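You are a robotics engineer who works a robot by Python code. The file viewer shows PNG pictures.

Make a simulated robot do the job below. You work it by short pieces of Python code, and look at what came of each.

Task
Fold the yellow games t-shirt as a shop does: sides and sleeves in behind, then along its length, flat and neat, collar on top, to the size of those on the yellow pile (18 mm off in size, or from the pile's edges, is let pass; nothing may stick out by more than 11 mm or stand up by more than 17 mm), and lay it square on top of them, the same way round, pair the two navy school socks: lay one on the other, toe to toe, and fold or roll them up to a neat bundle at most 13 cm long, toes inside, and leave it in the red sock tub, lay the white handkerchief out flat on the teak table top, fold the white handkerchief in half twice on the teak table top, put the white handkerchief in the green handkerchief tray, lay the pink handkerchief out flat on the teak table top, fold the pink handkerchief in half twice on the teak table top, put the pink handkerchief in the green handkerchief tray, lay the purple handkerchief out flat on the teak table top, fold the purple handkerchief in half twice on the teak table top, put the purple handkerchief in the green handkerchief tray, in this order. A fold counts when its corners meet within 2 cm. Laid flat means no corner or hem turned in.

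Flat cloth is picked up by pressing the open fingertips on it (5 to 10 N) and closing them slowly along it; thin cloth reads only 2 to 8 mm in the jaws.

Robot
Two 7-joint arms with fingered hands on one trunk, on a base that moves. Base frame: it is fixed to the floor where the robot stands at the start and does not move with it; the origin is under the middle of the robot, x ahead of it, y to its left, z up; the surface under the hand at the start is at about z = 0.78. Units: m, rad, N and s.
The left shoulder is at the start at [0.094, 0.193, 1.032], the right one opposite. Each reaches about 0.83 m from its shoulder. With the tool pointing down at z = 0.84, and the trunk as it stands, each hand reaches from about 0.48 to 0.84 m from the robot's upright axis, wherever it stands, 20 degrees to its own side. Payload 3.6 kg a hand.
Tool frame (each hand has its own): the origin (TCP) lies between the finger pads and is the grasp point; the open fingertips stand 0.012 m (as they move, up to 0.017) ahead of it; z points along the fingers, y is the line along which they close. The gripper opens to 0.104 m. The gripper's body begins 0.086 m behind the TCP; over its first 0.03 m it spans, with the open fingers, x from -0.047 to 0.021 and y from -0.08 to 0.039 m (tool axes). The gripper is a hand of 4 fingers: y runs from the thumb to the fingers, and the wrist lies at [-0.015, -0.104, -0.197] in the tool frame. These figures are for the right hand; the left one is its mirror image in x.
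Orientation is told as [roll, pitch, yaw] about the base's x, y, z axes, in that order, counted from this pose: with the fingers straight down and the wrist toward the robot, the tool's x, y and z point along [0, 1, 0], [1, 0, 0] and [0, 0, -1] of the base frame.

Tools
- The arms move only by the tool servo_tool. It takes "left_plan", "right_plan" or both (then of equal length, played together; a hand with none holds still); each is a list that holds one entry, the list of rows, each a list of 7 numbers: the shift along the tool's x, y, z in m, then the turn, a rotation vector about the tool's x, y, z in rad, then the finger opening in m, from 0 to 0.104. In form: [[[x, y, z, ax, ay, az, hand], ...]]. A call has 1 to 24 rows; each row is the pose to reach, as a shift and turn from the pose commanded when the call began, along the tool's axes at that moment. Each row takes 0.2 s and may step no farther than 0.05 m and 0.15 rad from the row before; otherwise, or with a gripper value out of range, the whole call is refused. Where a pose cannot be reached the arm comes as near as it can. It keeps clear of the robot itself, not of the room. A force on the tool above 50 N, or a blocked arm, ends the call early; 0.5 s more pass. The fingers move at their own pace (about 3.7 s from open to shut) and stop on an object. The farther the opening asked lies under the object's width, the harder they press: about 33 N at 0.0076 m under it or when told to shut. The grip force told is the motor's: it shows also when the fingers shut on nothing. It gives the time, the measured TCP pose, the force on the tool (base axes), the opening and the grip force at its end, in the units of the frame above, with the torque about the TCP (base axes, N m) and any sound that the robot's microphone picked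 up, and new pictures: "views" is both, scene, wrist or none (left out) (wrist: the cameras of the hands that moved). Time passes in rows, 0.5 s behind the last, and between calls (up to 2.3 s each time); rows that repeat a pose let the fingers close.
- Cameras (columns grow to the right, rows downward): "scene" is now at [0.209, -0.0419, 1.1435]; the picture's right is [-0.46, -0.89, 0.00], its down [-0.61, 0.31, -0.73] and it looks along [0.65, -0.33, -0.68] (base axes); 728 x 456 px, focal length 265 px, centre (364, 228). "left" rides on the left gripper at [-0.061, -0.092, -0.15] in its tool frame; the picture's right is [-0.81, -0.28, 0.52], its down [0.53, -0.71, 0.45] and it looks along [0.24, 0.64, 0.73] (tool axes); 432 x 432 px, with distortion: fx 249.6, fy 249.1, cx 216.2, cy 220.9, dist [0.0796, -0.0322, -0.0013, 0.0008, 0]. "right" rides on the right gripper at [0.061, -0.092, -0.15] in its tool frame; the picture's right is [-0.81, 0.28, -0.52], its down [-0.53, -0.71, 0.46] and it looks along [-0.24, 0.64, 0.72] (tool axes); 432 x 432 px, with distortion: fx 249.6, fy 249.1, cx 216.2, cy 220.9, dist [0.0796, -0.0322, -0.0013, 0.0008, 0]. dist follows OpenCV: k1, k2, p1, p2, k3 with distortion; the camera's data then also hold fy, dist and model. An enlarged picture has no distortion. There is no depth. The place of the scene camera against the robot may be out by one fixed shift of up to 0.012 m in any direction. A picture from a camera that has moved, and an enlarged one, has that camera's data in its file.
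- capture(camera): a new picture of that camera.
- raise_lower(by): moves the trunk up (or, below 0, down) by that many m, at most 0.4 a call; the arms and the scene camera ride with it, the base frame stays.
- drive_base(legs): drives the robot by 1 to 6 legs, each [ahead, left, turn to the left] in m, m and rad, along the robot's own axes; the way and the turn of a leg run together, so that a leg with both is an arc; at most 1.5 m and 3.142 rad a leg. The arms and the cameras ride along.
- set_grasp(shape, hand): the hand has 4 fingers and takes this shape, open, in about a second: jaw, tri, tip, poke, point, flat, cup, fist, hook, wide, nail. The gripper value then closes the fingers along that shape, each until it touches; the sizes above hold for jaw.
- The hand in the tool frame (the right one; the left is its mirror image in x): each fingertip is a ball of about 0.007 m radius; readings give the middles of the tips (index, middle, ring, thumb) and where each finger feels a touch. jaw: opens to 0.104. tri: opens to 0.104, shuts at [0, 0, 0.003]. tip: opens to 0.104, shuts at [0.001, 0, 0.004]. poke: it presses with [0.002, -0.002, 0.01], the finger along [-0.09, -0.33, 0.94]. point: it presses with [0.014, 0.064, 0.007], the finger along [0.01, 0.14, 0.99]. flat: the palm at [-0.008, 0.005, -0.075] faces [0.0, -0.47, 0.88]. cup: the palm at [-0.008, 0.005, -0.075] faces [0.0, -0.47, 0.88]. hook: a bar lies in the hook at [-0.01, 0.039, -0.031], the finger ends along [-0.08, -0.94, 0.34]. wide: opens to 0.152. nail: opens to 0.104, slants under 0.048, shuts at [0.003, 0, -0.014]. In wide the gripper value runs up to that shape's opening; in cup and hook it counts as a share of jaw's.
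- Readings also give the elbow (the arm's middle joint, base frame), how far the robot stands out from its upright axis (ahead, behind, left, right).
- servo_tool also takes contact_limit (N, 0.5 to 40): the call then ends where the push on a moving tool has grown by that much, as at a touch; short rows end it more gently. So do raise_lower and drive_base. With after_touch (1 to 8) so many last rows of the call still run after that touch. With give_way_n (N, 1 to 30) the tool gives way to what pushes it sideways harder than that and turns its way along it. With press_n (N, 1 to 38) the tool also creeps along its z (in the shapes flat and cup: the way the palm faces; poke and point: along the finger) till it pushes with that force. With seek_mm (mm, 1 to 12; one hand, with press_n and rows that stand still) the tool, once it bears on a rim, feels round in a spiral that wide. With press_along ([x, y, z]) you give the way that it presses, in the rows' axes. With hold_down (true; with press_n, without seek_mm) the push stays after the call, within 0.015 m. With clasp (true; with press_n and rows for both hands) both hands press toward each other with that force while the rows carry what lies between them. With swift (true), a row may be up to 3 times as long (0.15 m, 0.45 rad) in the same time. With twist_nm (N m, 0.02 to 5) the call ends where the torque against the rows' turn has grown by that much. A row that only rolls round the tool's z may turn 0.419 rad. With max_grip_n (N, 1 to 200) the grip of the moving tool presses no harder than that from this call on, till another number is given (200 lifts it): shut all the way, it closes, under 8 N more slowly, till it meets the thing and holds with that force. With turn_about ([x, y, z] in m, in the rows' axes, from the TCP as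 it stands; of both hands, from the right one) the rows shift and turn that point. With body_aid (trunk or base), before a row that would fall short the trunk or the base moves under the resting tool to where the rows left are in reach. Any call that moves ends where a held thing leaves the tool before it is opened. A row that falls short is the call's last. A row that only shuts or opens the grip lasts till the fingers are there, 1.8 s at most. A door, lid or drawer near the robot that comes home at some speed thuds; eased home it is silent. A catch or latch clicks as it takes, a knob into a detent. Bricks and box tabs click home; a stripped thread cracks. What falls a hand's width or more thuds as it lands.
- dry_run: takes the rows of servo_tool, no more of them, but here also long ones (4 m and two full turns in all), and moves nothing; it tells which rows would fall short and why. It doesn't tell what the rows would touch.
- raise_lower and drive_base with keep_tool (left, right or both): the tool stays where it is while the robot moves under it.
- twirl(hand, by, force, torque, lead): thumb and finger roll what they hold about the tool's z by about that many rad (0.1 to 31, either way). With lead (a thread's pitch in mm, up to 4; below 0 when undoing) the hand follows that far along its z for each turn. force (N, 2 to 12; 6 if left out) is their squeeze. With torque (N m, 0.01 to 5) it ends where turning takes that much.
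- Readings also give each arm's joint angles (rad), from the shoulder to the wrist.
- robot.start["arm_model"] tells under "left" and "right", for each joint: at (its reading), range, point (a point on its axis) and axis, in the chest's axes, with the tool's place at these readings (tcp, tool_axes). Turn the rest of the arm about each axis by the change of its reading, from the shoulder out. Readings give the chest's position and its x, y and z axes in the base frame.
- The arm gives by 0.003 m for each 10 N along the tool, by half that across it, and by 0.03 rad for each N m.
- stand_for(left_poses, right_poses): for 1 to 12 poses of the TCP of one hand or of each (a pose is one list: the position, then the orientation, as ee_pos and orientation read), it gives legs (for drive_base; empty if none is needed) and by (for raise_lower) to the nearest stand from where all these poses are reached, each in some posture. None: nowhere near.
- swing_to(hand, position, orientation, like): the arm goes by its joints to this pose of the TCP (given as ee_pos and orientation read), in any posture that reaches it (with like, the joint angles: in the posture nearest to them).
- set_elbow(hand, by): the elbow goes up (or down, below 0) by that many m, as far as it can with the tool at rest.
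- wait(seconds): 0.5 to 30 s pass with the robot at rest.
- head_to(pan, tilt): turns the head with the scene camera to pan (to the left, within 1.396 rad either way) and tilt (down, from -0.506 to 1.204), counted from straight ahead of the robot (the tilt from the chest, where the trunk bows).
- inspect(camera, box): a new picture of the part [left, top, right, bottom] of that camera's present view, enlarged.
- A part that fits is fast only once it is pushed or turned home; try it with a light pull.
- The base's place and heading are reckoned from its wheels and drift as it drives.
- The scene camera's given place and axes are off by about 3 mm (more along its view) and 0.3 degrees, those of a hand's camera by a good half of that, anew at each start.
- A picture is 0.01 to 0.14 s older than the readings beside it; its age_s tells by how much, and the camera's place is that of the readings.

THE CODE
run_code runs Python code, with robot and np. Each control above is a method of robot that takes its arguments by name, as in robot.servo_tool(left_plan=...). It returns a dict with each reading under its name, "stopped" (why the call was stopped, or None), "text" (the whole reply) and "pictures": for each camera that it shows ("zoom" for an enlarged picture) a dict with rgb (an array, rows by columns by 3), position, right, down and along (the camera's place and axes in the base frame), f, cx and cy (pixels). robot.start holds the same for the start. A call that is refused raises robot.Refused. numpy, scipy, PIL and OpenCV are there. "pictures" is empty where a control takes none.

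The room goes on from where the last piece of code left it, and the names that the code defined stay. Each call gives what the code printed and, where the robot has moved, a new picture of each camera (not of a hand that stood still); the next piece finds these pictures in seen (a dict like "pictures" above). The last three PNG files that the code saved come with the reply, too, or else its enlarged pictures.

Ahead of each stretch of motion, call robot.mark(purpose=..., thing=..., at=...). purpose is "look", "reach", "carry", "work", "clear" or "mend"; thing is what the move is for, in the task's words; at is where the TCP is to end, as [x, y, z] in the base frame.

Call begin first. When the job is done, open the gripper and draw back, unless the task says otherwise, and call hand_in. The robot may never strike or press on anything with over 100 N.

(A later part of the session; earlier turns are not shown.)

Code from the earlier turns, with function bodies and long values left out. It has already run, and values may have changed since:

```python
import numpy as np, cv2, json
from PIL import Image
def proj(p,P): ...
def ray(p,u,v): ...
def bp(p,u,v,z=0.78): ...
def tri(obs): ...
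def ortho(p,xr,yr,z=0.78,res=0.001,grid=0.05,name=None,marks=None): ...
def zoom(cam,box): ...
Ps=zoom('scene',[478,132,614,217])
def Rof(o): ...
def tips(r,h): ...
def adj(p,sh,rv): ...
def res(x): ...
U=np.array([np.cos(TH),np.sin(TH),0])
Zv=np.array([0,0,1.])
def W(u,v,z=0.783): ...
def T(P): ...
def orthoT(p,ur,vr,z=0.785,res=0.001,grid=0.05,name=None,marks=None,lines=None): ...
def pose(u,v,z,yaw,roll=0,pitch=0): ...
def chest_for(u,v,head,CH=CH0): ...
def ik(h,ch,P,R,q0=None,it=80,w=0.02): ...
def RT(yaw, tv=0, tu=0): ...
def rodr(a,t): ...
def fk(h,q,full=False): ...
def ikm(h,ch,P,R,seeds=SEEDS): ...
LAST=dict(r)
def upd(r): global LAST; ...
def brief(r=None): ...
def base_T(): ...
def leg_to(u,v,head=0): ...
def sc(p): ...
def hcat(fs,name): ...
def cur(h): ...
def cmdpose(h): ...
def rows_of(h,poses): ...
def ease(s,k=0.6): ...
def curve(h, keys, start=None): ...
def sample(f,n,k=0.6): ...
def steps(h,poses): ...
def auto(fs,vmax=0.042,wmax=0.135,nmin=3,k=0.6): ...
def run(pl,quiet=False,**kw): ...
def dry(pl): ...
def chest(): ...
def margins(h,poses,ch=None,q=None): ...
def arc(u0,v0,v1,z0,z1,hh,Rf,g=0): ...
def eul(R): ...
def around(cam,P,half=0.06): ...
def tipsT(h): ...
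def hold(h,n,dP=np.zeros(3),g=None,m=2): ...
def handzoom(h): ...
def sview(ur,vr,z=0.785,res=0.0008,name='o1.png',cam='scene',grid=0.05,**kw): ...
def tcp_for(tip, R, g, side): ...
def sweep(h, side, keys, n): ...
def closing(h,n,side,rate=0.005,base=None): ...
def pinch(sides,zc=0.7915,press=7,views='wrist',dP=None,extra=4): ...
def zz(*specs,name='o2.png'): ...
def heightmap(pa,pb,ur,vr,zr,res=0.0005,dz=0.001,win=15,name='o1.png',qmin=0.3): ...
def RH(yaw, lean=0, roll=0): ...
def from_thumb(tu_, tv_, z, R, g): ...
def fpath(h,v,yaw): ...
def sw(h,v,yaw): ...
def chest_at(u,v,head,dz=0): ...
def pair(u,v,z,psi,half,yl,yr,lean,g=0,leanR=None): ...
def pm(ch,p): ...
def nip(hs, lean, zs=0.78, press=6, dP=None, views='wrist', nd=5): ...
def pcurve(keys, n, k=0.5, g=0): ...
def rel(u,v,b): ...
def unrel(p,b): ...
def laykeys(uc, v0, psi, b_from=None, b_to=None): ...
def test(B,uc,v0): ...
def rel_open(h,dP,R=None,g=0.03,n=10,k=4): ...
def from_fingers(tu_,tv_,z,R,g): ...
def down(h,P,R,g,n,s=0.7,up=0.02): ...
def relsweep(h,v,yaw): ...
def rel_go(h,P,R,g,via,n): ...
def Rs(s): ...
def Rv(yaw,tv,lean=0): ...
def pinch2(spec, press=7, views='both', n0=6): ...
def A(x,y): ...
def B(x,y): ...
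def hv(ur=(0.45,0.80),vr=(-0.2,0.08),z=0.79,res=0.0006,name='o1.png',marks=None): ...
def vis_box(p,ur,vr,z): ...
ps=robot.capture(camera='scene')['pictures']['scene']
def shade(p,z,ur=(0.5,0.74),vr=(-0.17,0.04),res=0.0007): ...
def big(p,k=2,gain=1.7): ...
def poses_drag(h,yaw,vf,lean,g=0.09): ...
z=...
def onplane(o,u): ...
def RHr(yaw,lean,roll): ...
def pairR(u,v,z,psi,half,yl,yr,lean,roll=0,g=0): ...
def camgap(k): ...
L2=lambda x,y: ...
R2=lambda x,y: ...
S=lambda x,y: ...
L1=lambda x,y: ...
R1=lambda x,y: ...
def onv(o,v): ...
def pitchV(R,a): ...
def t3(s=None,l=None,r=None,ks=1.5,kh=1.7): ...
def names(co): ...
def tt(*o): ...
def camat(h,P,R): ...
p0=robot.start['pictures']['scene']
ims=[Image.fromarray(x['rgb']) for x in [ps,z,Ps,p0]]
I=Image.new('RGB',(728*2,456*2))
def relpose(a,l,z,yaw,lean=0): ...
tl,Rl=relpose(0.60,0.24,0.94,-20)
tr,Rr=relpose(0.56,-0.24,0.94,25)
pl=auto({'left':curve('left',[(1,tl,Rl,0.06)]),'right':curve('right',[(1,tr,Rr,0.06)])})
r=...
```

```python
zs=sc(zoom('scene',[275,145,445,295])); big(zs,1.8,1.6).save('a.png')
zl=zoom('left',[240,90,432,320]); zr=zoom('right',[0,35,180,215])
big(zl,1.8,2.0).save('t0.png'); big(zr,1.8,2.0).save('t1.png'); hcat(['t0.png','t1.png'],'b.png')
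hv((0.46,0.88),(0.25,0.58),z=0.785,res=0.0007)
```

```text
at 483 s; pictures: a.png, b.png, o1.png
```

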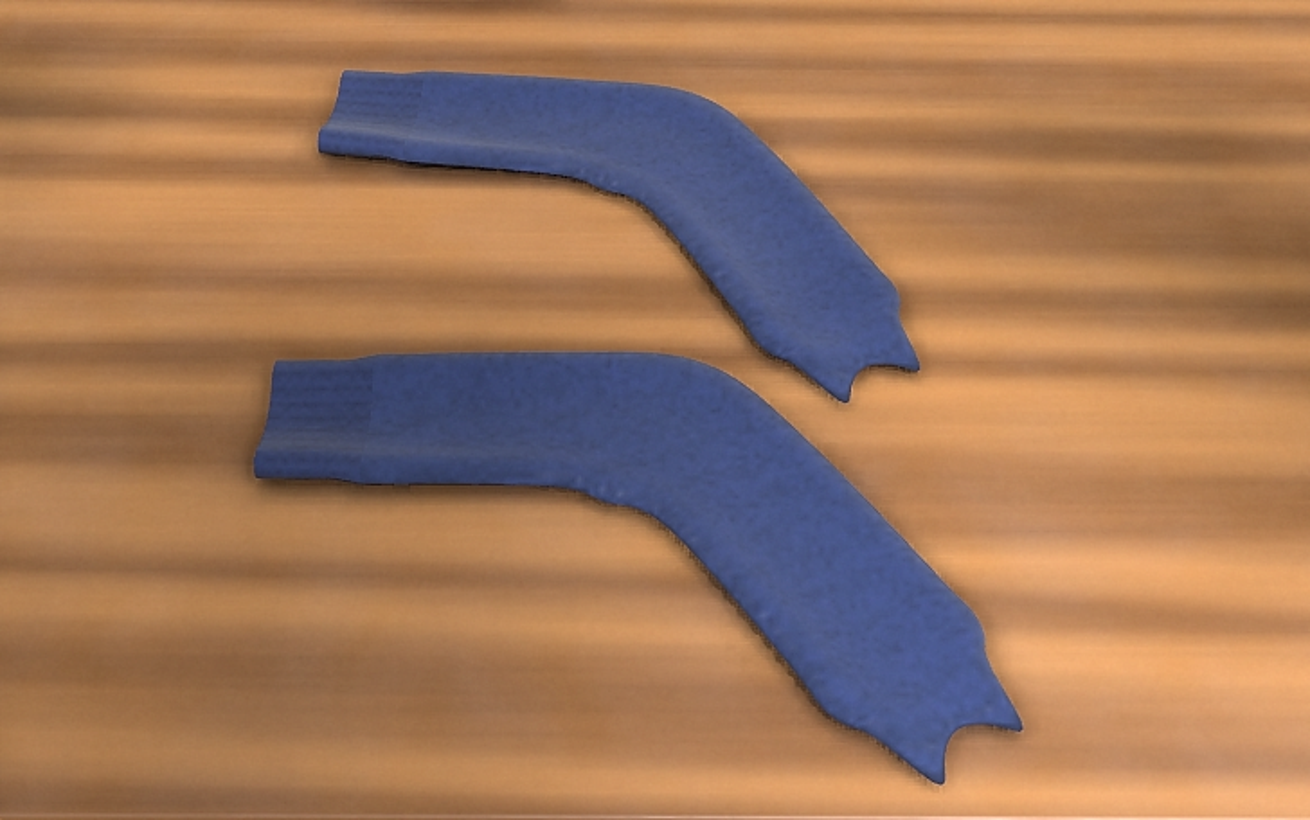

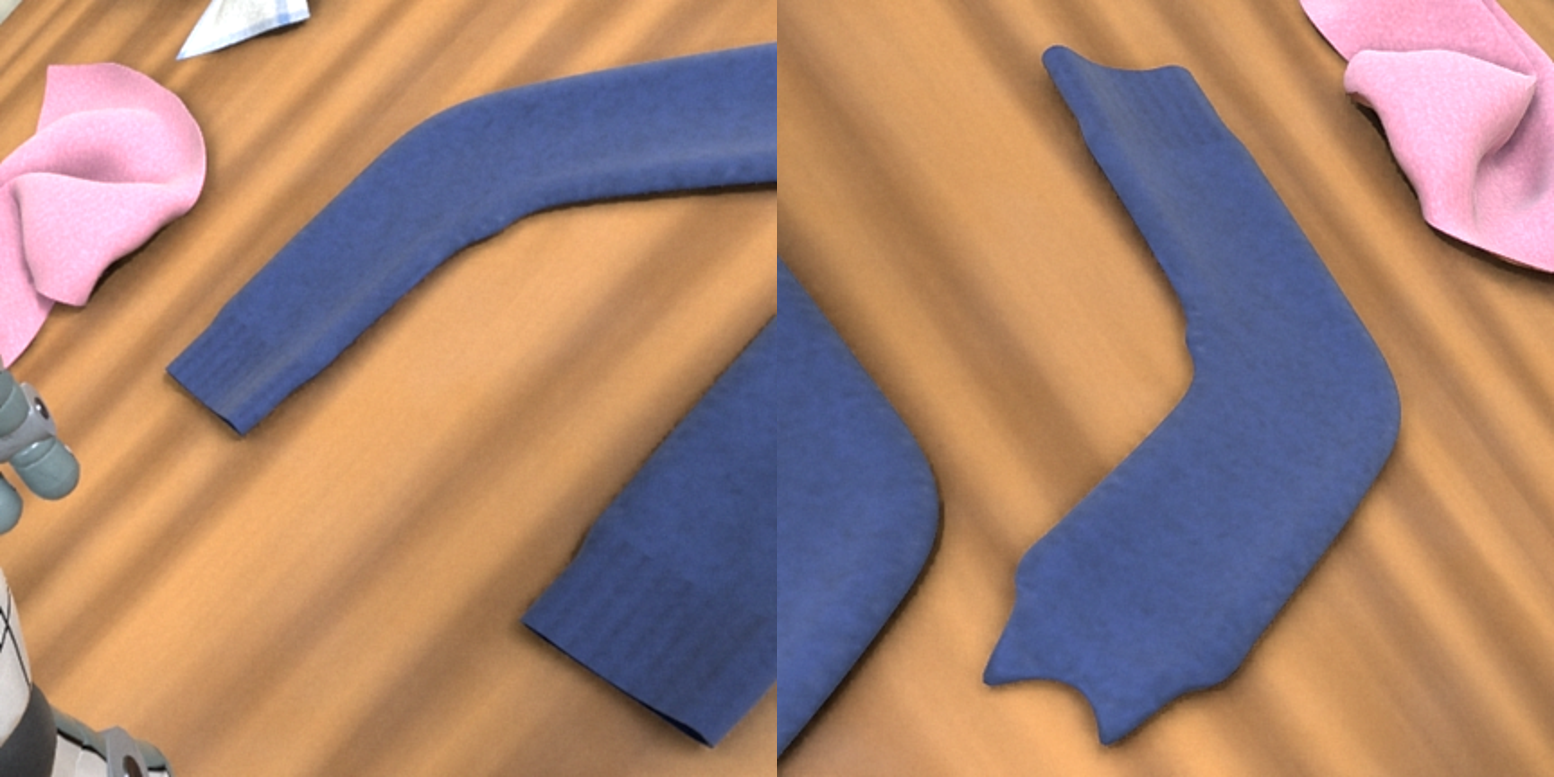

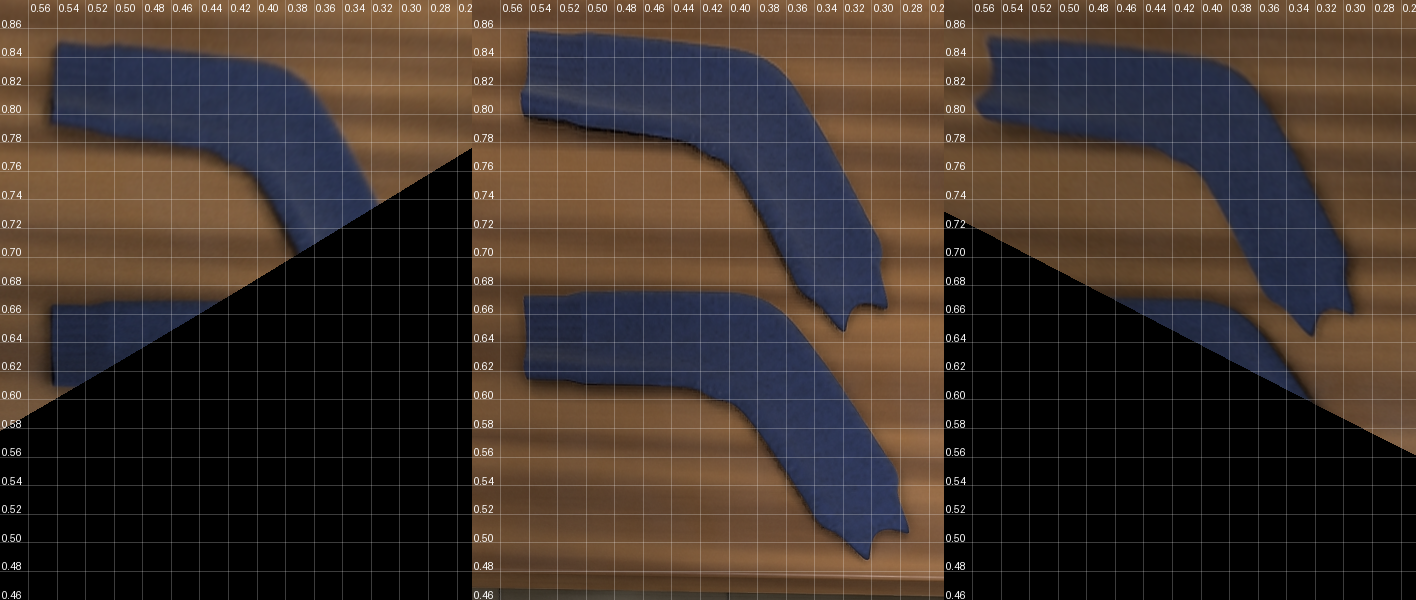

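```python
def okp(h,P,R,g=0.05):
    t=robot.dry_run(**{h+'_plan':[rows_of(h,[(P,R,g)])]})['text']; return t.startswith('every')
tests=[('left',0.818,0.495,0.79,-7,0),('left',0.64,0.495,0.80,0,0),('left',0.64,0.495,0.80,0,-8),
 ('right',0.70,0.332,0.79,118,0),('right',0.538,0.318,0.80,124,0),('right',0.70,0.332,0.79,100,0),('right',0.538,0.318,0.80,106,0),('right',0.70,0.332,0.79,-62,0),('right',0.538,0.318,0.80,-56,0),
 ('right',0.68,0.32,0.79,28,0),('right',0.52,0.305,0.80,34,0),('right',0.515,0.303,0.79,34,20),('right',0.515,0.303,0.79,45,30),
 ('right',0.635,0.43,0.82,56,-30),('right',0.575,0.345,0.80,56,45),('right',0.64,0.53,0.83,85,-30),('right',0.64,0.53,0.83,85,-45)]
for h,u_,v_,z_,yw,ln in tests:
    P_,R_=W(u_,v_,z_),RH(yw,ln); print(h,u_,v_,z_,yw,ln,okp(h,P_,R_),margins(h,[(P_,R_,0)]))
```

```text
left 0.818 0.495 0.79 -7 0 True [0.75]
left 0.64 0.495 0.8 0 0 True [0.57]
left 0.64 0.495 0.8 0 -8 True [0.68]
right 0.7 0.332 0.79 118 0 False [-0.01]
right 0.538 0.318 0.8 124 0 True [0.65]
right 0.7 0.332 0.79 100 0 True [0.62]
right 0.538 0.318 0.8 106 0 True [0.77]
right 0.7 0.332 0.79 -62 0 True [0.22]
right 0.538 0.318 0.8 -56 0 True [0.12]
right 0.68 0.32 0.79 28 0 True [0.86]
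right 0.52 0.305 0.8 34 0 True [0.21]
right 0.515 0.303 0.79 34 20 True [0.13]
right 0.515 0.303 0.79 45 30 True [0.23]
right 0.635 0.43 0.82 56 -30 True [0.47]
right 0.575 0.345 0.8 56 45 True [0.58]
right 0.64 0.53 0.83 85 -30 True [-0.03]
right 0.64 0.53 0.83 85 -45 False [-0.257]
at 483 s; pictures: scene
```

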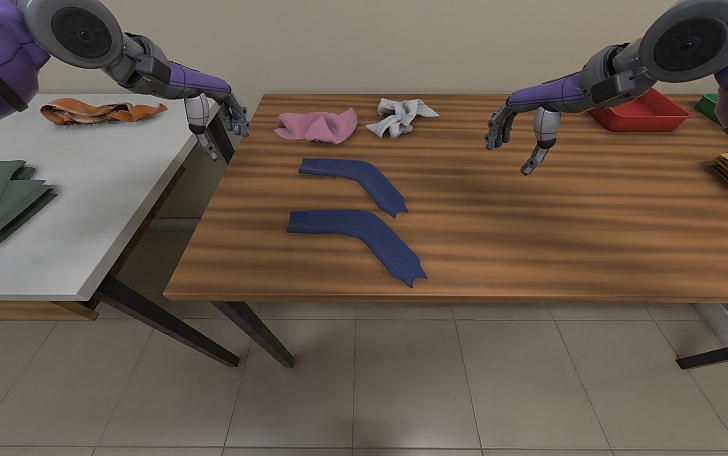

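```python
tl=W(0.815,0.487,0.806); tr=W(0.712,0.338,0.806); Rl=RH(-7,0); Rr=RH(110,0)
fl=curve('left',[(0.72,tl+Zv*0.045,Rl,0.070),(1,tl,Rl,0.070)])
fr=curve('right',[(0.4,W(0.66,0.25,0.91),RH(75,0),0.07),(0.78,tr+Zv*0.04,Rr,0.070),(1,tr,Rr,0.070)])
pl=auto({'left':fl,'right':fr},wmax=0.14)
print(len(pl['left'])); r=dry(pl)
if r['text'].startswith('every'):
    robot.mark(purpose='reach',thing='navy school socks',at=list(map(float,tr)))
    r=run(pl,views='both')
    print(np.round(tipsT('left'),3),np.round(tipsT('right'),3))
    mk=[tuple(t[:2]) for h in('left','right') for t in tipsT(h)]
    hv((0.60,0.88),(0.25,0.58),z=0.785,res=0.0007,marks=mk)
```

```text
21
right hand would fall short: row 19, 20, 21 (row 19: the arm is stretched; short by 0.007 m and 0.0 rad; the last pose is in reach with the trunk moved by -0.05 m; with body_aid the robot looks for a place from which the rows are in reach)
left fingertips at the last pose, as now bent (base frame): [[0.947, 0.23, 0.802], [0.954, 0.246, 0.802], [0.961, 0.26, 0.806], [0.88, 0.264, 0.803]]
right fingertips at the last pose, as now bent (base frame): [[0.768, 0.17, 0.802], [0.785, 0.171, 0.802], [0.802, 0.172, 0.806], [0.78, 0.096, 0.803]]
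at 483 s; pictures: scene
```

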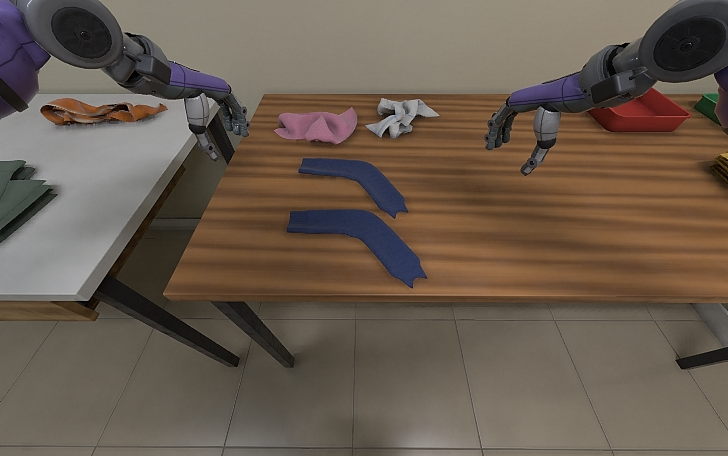

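```python
tr=W(0.708,0.336,0.806); Rr=RH(108,0,-6)
fr=curve('right',[(0.4,W(0.66,0.25,0.91),RH(75,0),0.07),(0.78,tr+Zv*0.04,Rr,0.070),(1,tr,Rr,0.070)])
pl=auto({'left':fl,'right':fr},wmax=0.14)
print(len(pl['left']),okp('right',tr-Zv*0.017,Rr),margins('right',[(tr-Zv*0.017,Rr,0)])); r=dry(pl)
if r['text'].startswith('every'):
    robot.mark(purpose='reach',thing='navy school socks',at=list(map(float,tr)))
    r=run(pl,views='both')
    print(np.round(tipsT('left'),3),np.round(tipsT('right'),3))
    mk=[tuple(t[:2]) for h in('left','right') for t in tipsT(h)]
    hv((0.60,0.88),(0.25,0.58),z=0.785,res=0.0007,marks=mk)
```

```text
21 True [0.62]
every row is in reach
left fingertips at the last pose, as now bent (base frame): [[0.947, 0.23, 0.802], [0.954, 0.246, 0.802], [0.961, 0.26, 0.806], [0.88, 0.264, 0.803]]
right fingertips at the last pose, as now bent (base frame): [[0.765, 0.169, 0.801], [0.782, 0.17, 0.803], [0.799, 0.171, 0.809], [0.774, 0.095, 0.803]]
t 487.2 stopped None
  left T [0.8144 0.4868 0.8061] ori [ 0.2  0.1 -7.1] F [0.5, -0.3, -0.2] open 0.0718 grip 0.0 q [2.042, 0.351, -1.78, 0.977, 1.203, -0.794, 0.735]
  right T [0.7076 0.3353 0.8059] ori [ -6.    0.2 107.8] F [-0.6, -0.2, -0.1] open 0.0706 grip 0.1 q [1.859, 0.271, -1.292, 0.756, 1.88, -1.36, -1.559]
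  > left joints allow a turn about the tool's z of: [0.698, -0.873]
  > right joints allow a turn about the tool's z of: [3.142, -0.175]
  err left [-0.0006 -0.0002  0.0001] 0.005
  err right [-0.0004 -0.0007 -0.0001] 0.005
[[0.856 0.476 0.802]
 [0.856 0.493 0.802]
 [0.859 0.508 0.806]
 [0.772 0.492 0.803]] [[0.689 0.373 0.801]
 [0.706 0.379 0.803]
 [0.722 0.384 0.809]
 [0.721 0.294 0.803]]
at 487 s; pictures: scene, right, left, o1.png
```

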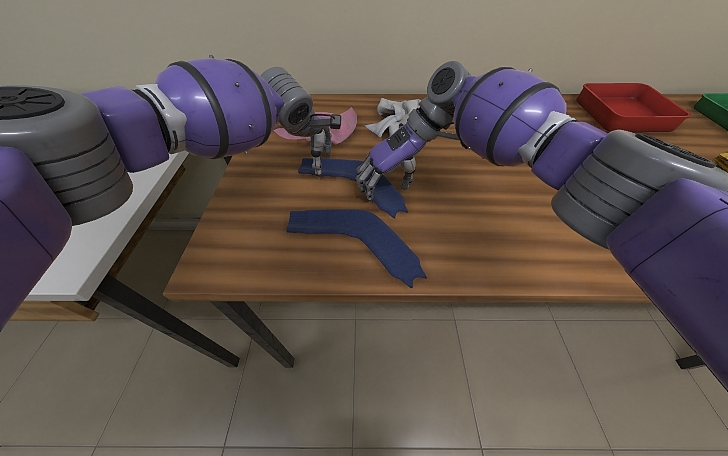

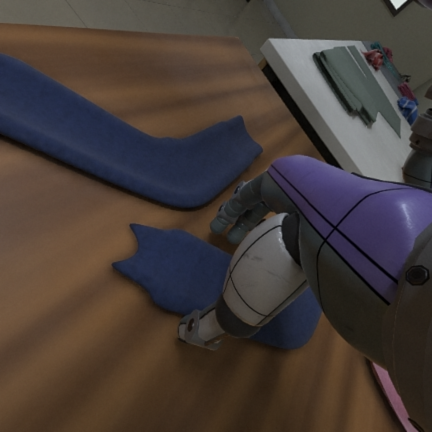

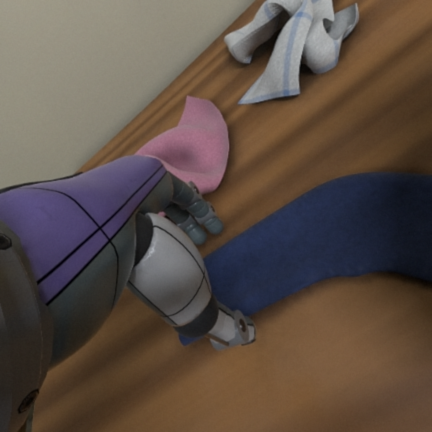

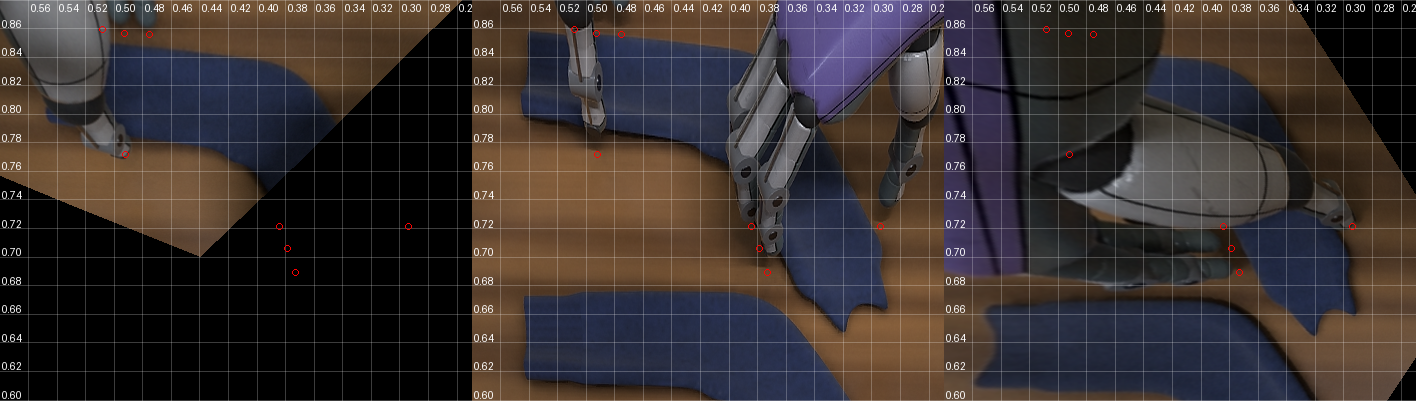

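```python
robot.mark(purpose='reach',thing='navy school socks',at=list(map(float,W(0.708,0.336,0.791))))
r=pinch({'left':0,'right':0},zc=0.7905,press=5,views='both',dP={'left':U*0.002},extra=3)
zs=sc(zoom('scene',[275,130,445,245])); big(zs,1.8,1.6).save('a.png')
zl=zoom('left',[130,160,432,400]); zr=zoom('right',[90,180,330,380])
big(zl,1.8,2.0).save('t0.png'); big(zr,1.8,2.0).save('t1.png'); hcat(['t0.png','t1.png'],'b.png')
```

```text
t 490.5 stopped stopped in row 9 (right hand): the held thing left the tool; the commanded pose is now the measured one
  left T [0.8178 0.4859 0.7896] ori [ 0.1 -0.1 -7.2] F [0.4, -0.2, 0.3] open 0.0348 grip 24.1 q [2.005, 0.326, -1.77, 0.923, 1.194, -0.763, 0.716]
  right T [0.7083 0.3361 0.7928] ori [ -6.   -0.4 107.8] F [-0.8, -0.5, 0.6] open 0.0479 grip 0.1 q [1.836, 0.25, -1.278, 0.707, 1.873, -1.356, -1.597]
  > right_touch: [[0.0094, 0.0349, 0.0127], -, -, -]
  > left joints allow a turn about the tool's z of: [0.524, -0.873]
  > right joints allow a turn about the tool's z of: [3.142, -0.175]
  > stopped in row 9 (right hand): the held thing left the tool; the commanded pose is now the measured one
  err left [ 0.0014 -0.0009 -0.0009] 0.005
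  err right [0.0007 0.0007 0.0023] 0.011
at 491 s; pictures: scene, right, left, a.png, b.png
```

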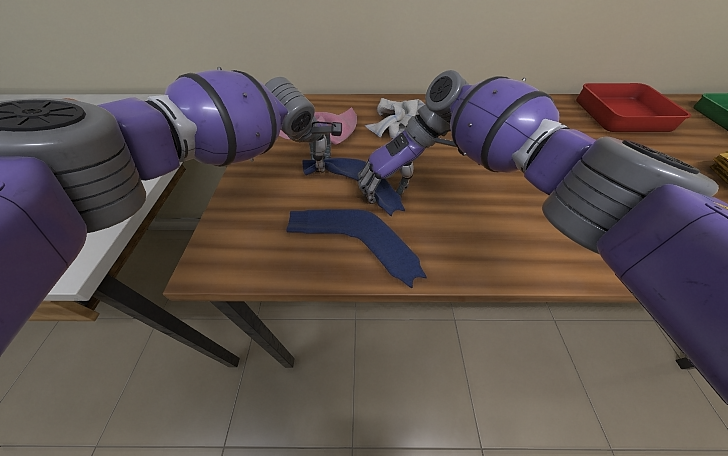

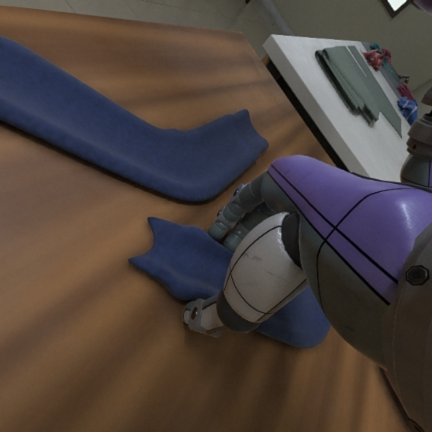

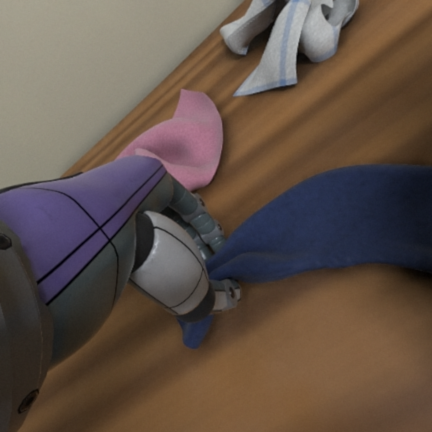

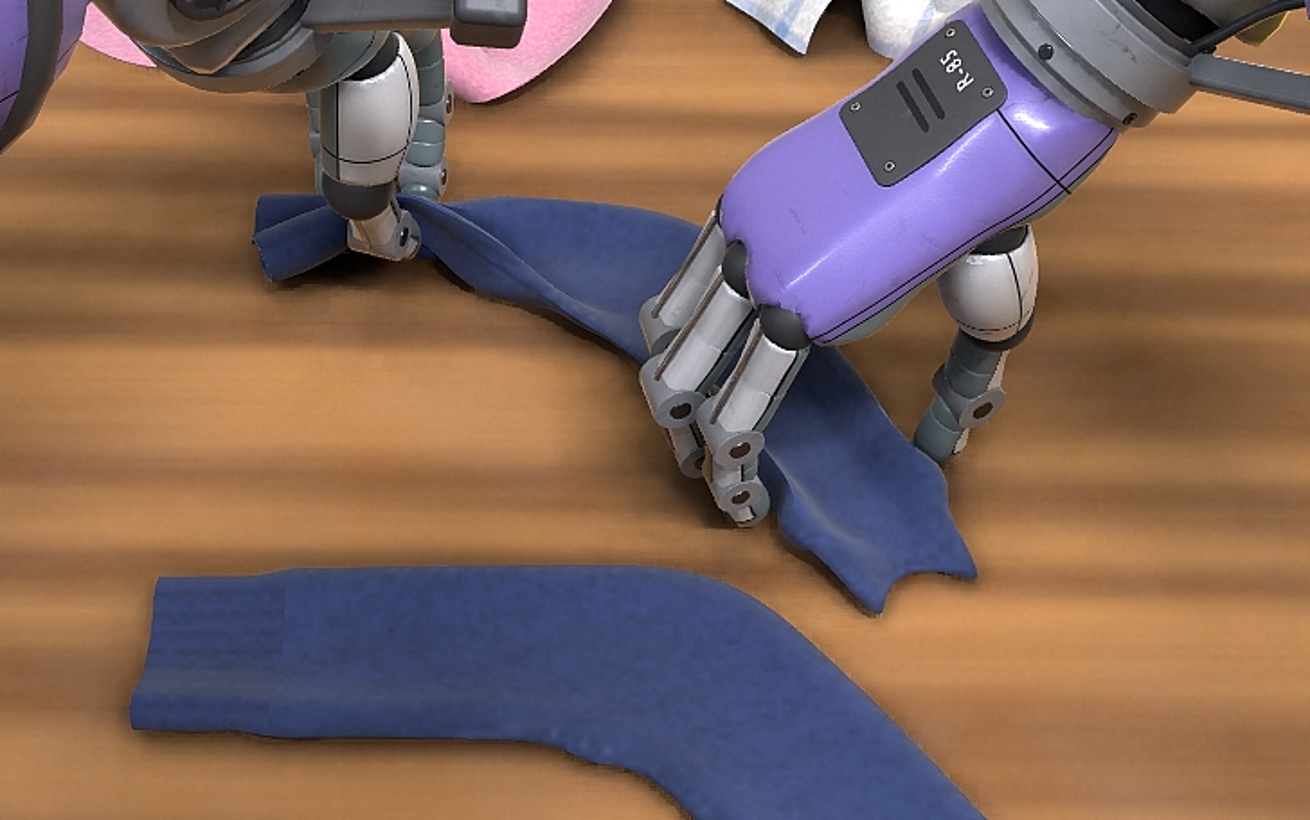

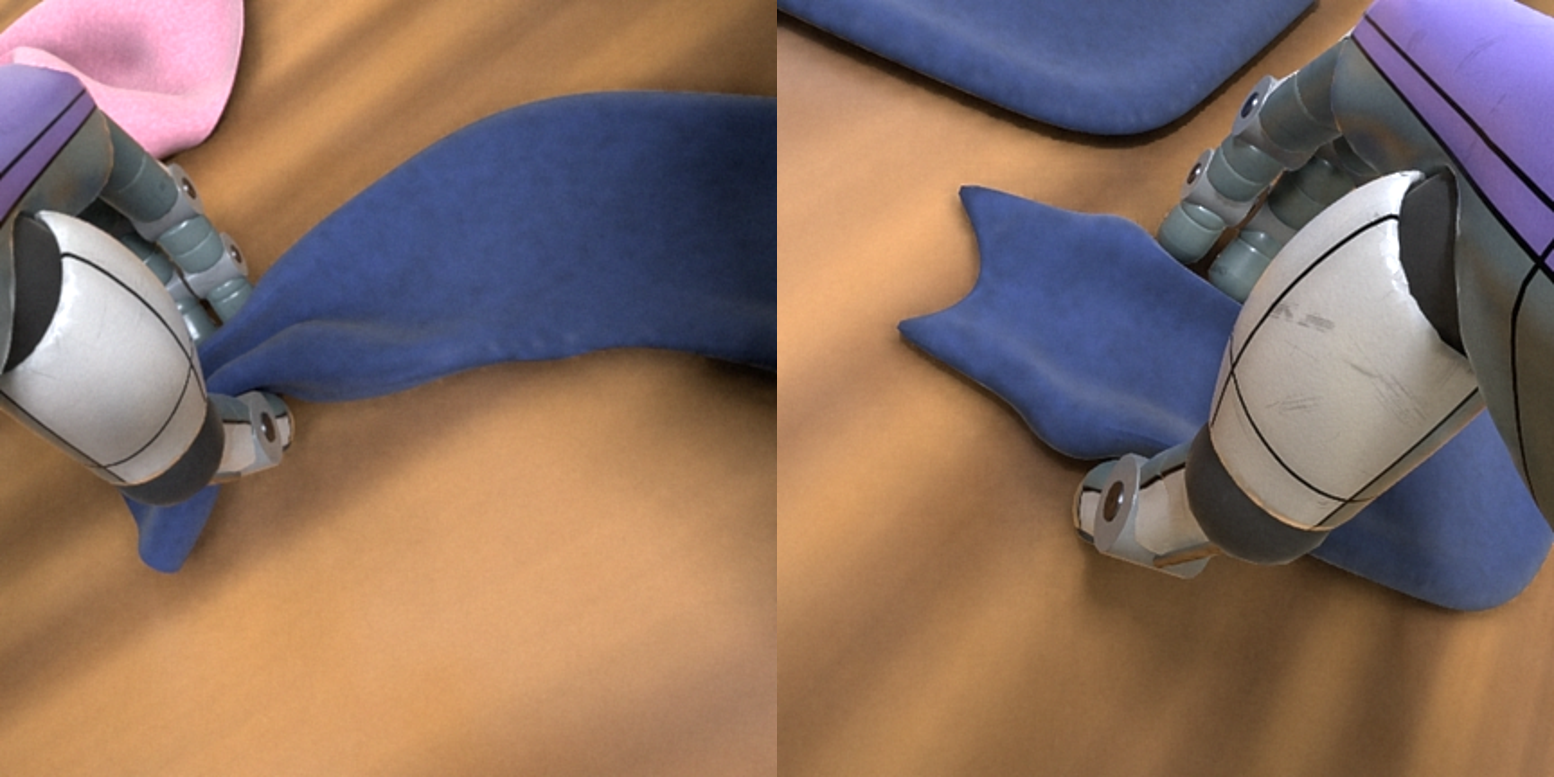

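```python
pl={}
for h in('left','right'):
    P_,R_=cur(h); P_=P_.copy(); P_[2]=0.7905; g0=LAST[h+'_opening']
    pl[h]=[(P_,R_,(g0-0.006*(i+1)) if (h=='right' and g0-0.006*(i+1)>0.0125) else 0.0) for i in range(10)]
r=run(pl,press_n=4,views='both')
zs=sc(zoom('scene',[275,130,445,245])); big(zs,1.8,1.6).save('a.png')
zl=zoom('left',[130,160,432,400]); zr=zoom('right',[90,180,330,380])
big(zl,1.8,2.0).save('t0.png'); big(zr,1.8,2.0).save('t1.png'); hcat(['t0.png','t1.png'],'b.png')
print(np.round(tipsT('left'),3),np.round(tipsT('right'),3))
```

```text
t 496.2 stopped None
  left T [0.8172 0.4849 0.7912] ori [ 0.  -0.3 -7.2] F [0.5, -1.2, 3.0] open 0.0054 grip 33.1 q [2.004, 0.33, -1.765, 0.93, 1.187, -0.763, 0.719]
  right T [0.7076 0.3366 0.7927] ori [ -6.   -0.4 107.9] F [-2.2, -0.5, 5.2] open 0.0062 grip 32.9 q [1.834, 0.246, -1.272, 0.703, 1.871, -1.36, -1.6]
  > left_touch: [[-0.0078, 0.0137, 0.0117], -, -, -]
  > right_touch: [[0.0111, 0.013, 0.0118], -, -, -]
  > left joints allow a turn about the tool's z of: [0.524, -0.873]
  > right joints allow a turn about the tool's z of: [3.142, -0.175]
  err left [-0.0006 -0.001   0.0007] 0.004
  err right [-0.0007  0.0005  0.0022] 0.002
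[[0.829 0.478 0.787]
 [0.827 0.495 0.788]
 [0.826 0.511 0.791]
 [0.814 0.484 0.791]] [[0.698 0.347 0.788]
 [0.717 0.348 0.79 ]
 [0.731 0.35  0.795]
 [0.707 0.336 0.794]]
at 497 s; pictures: scene, right, left, a.png, b.png
```

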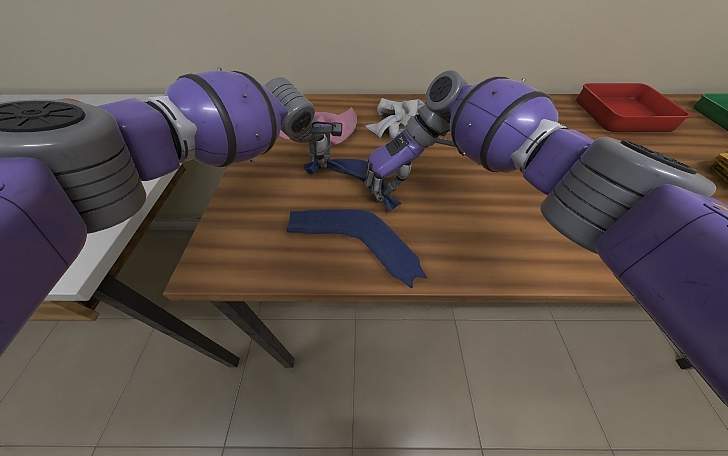

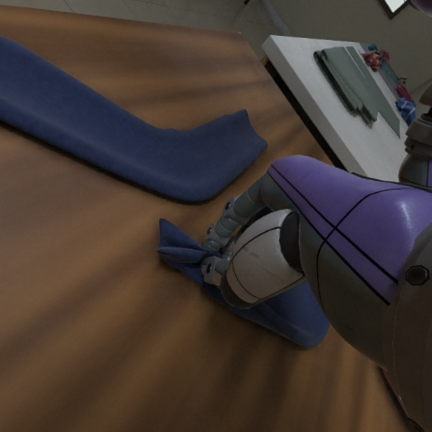

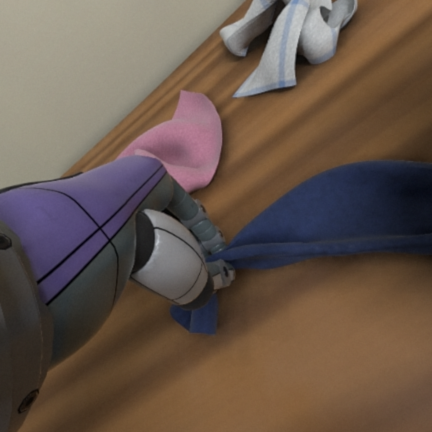

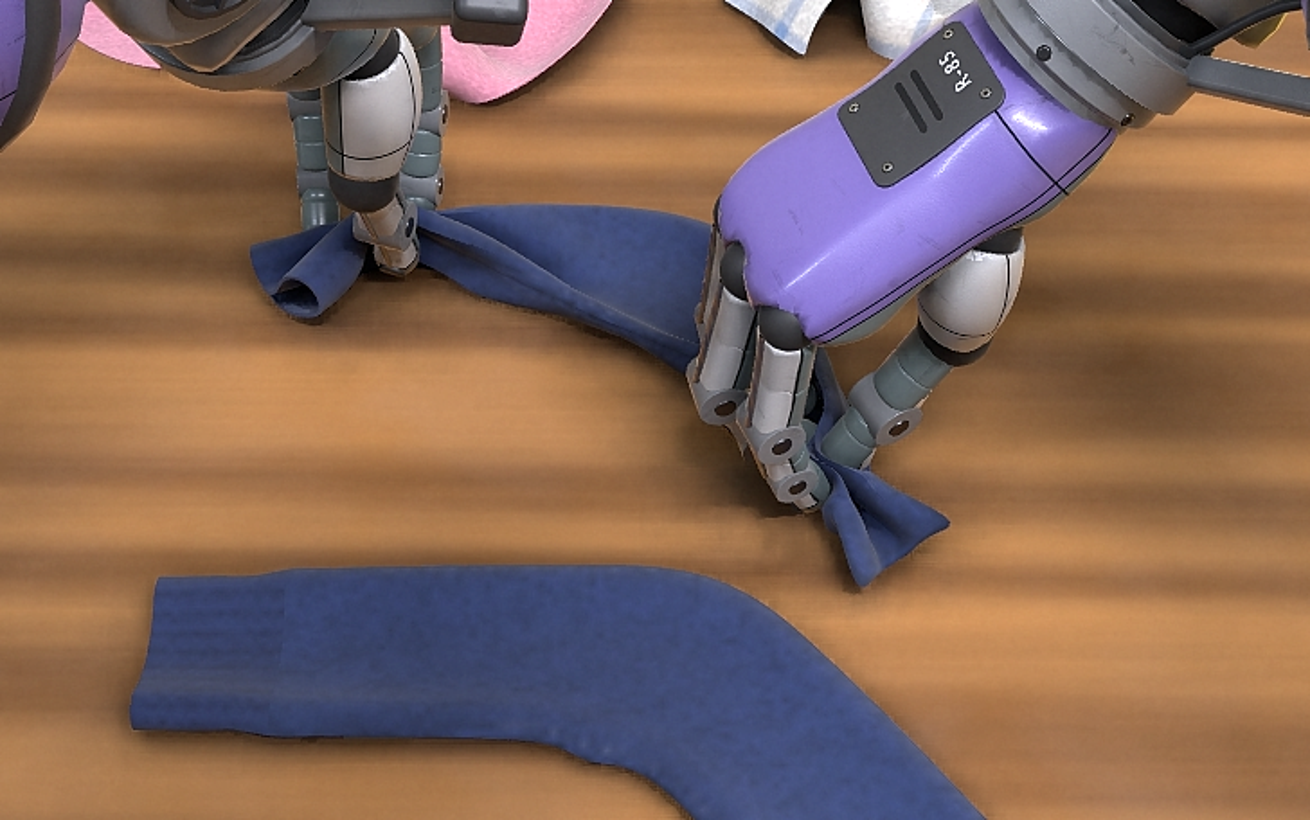

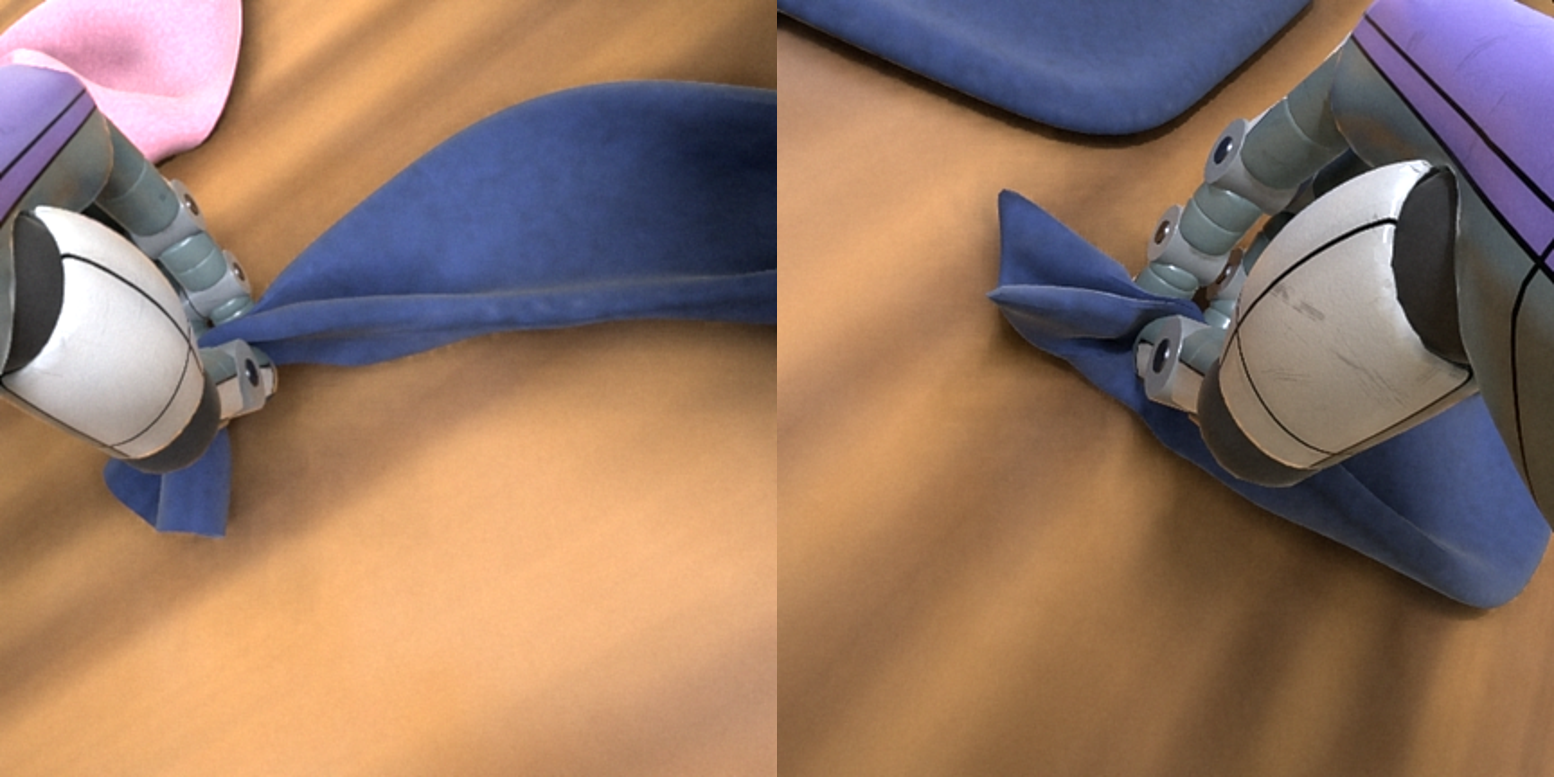

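```python
Rl2=RH(-1,0); Rr2=RH(114,0,-6)
DL=W(0.640,0.485,0.80); DR=W(0.545,0.324,0.80)
Pl,_=cur('left'); Pr,_=cur('right')
off=U*0.016+Zv*0.05
fl=curve('left',[(0.3,Pl+Zv*0.05-U*0.015,None,0.0),(1,DL+off,Rl2,0.0)])
fr=curve('right',[(0.3,Pr+Zv*0.05-U*0.015,None,0.0),(1,DR+off,Rr2,0.0)])
pl=auto({'left':fl,'right':fr},vmax=0.03)
r=dry(pl)
if r['text'].startswith('every'):
    robot.mark(purpose='carry',thing='navy school socks',at=list(map(float,DR)))
    r=run(pl,views='both')
    zs=sc(zoom('scene',[265,165,455,300])); big(zs,1.8,1.6).save('a.png')
    pL=robot.capture(camera='left')['pictures']['left']; pR=robot.capture(camera='right')['pictures']['right']
    big(pL,1.8,1.8).save('t0.png'); big(pR,1.8,1.8).save('t1.png'); hcat(['t0.png','t1.png'],'b.png')
```

```text
every row is in reach
left fingertips at the last pose, as now bent (base frame): [[0.773, 0.283, 0.845], [0.774, 0.3, 0.846], [0.776, 0.316, 0.848], [0.76, 0.291, 0.849]]
right fingertips at the last pose, as now bent (base frame): [[0.618, 0.172, 0.844], [0.637, 0.171, 0.846], [0.654, 0.17, 0.851], [0.626, 0.161, 0.85]]
t 499.2 stopped None
  left T [0.6567 0.4857 0.8491] ori [ 0.   0.3 -1.1] F [0.2, -0.8, -0.1] open 0.0054 grip 32.8 q [2.164, 0.698, -1.805, 1.901, 0.878, -1.18, 1.395]
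  right T [0.561  0.3241 0.8492] ori [ -5.8   0.3 114.1] F [-0.5, 0.1, -0.4] open 0.0022 grip 14.8 q [1.784, 0.705, -1.278, 1.707, 1.84, -1.276, -1.138]
  > left joints allow a turn about the tool's z of: [2.793, -2.269]
  > right joints allow a turn about the tool's z of: [3.142, -1.92]
  err left [ 0.0007  0.0007 -0.0009] 0.005
  err right [ 0.      0.0001 -0.0008] 0.006
at 499 s; pictures: scene, right, left, a.png, b.png
```

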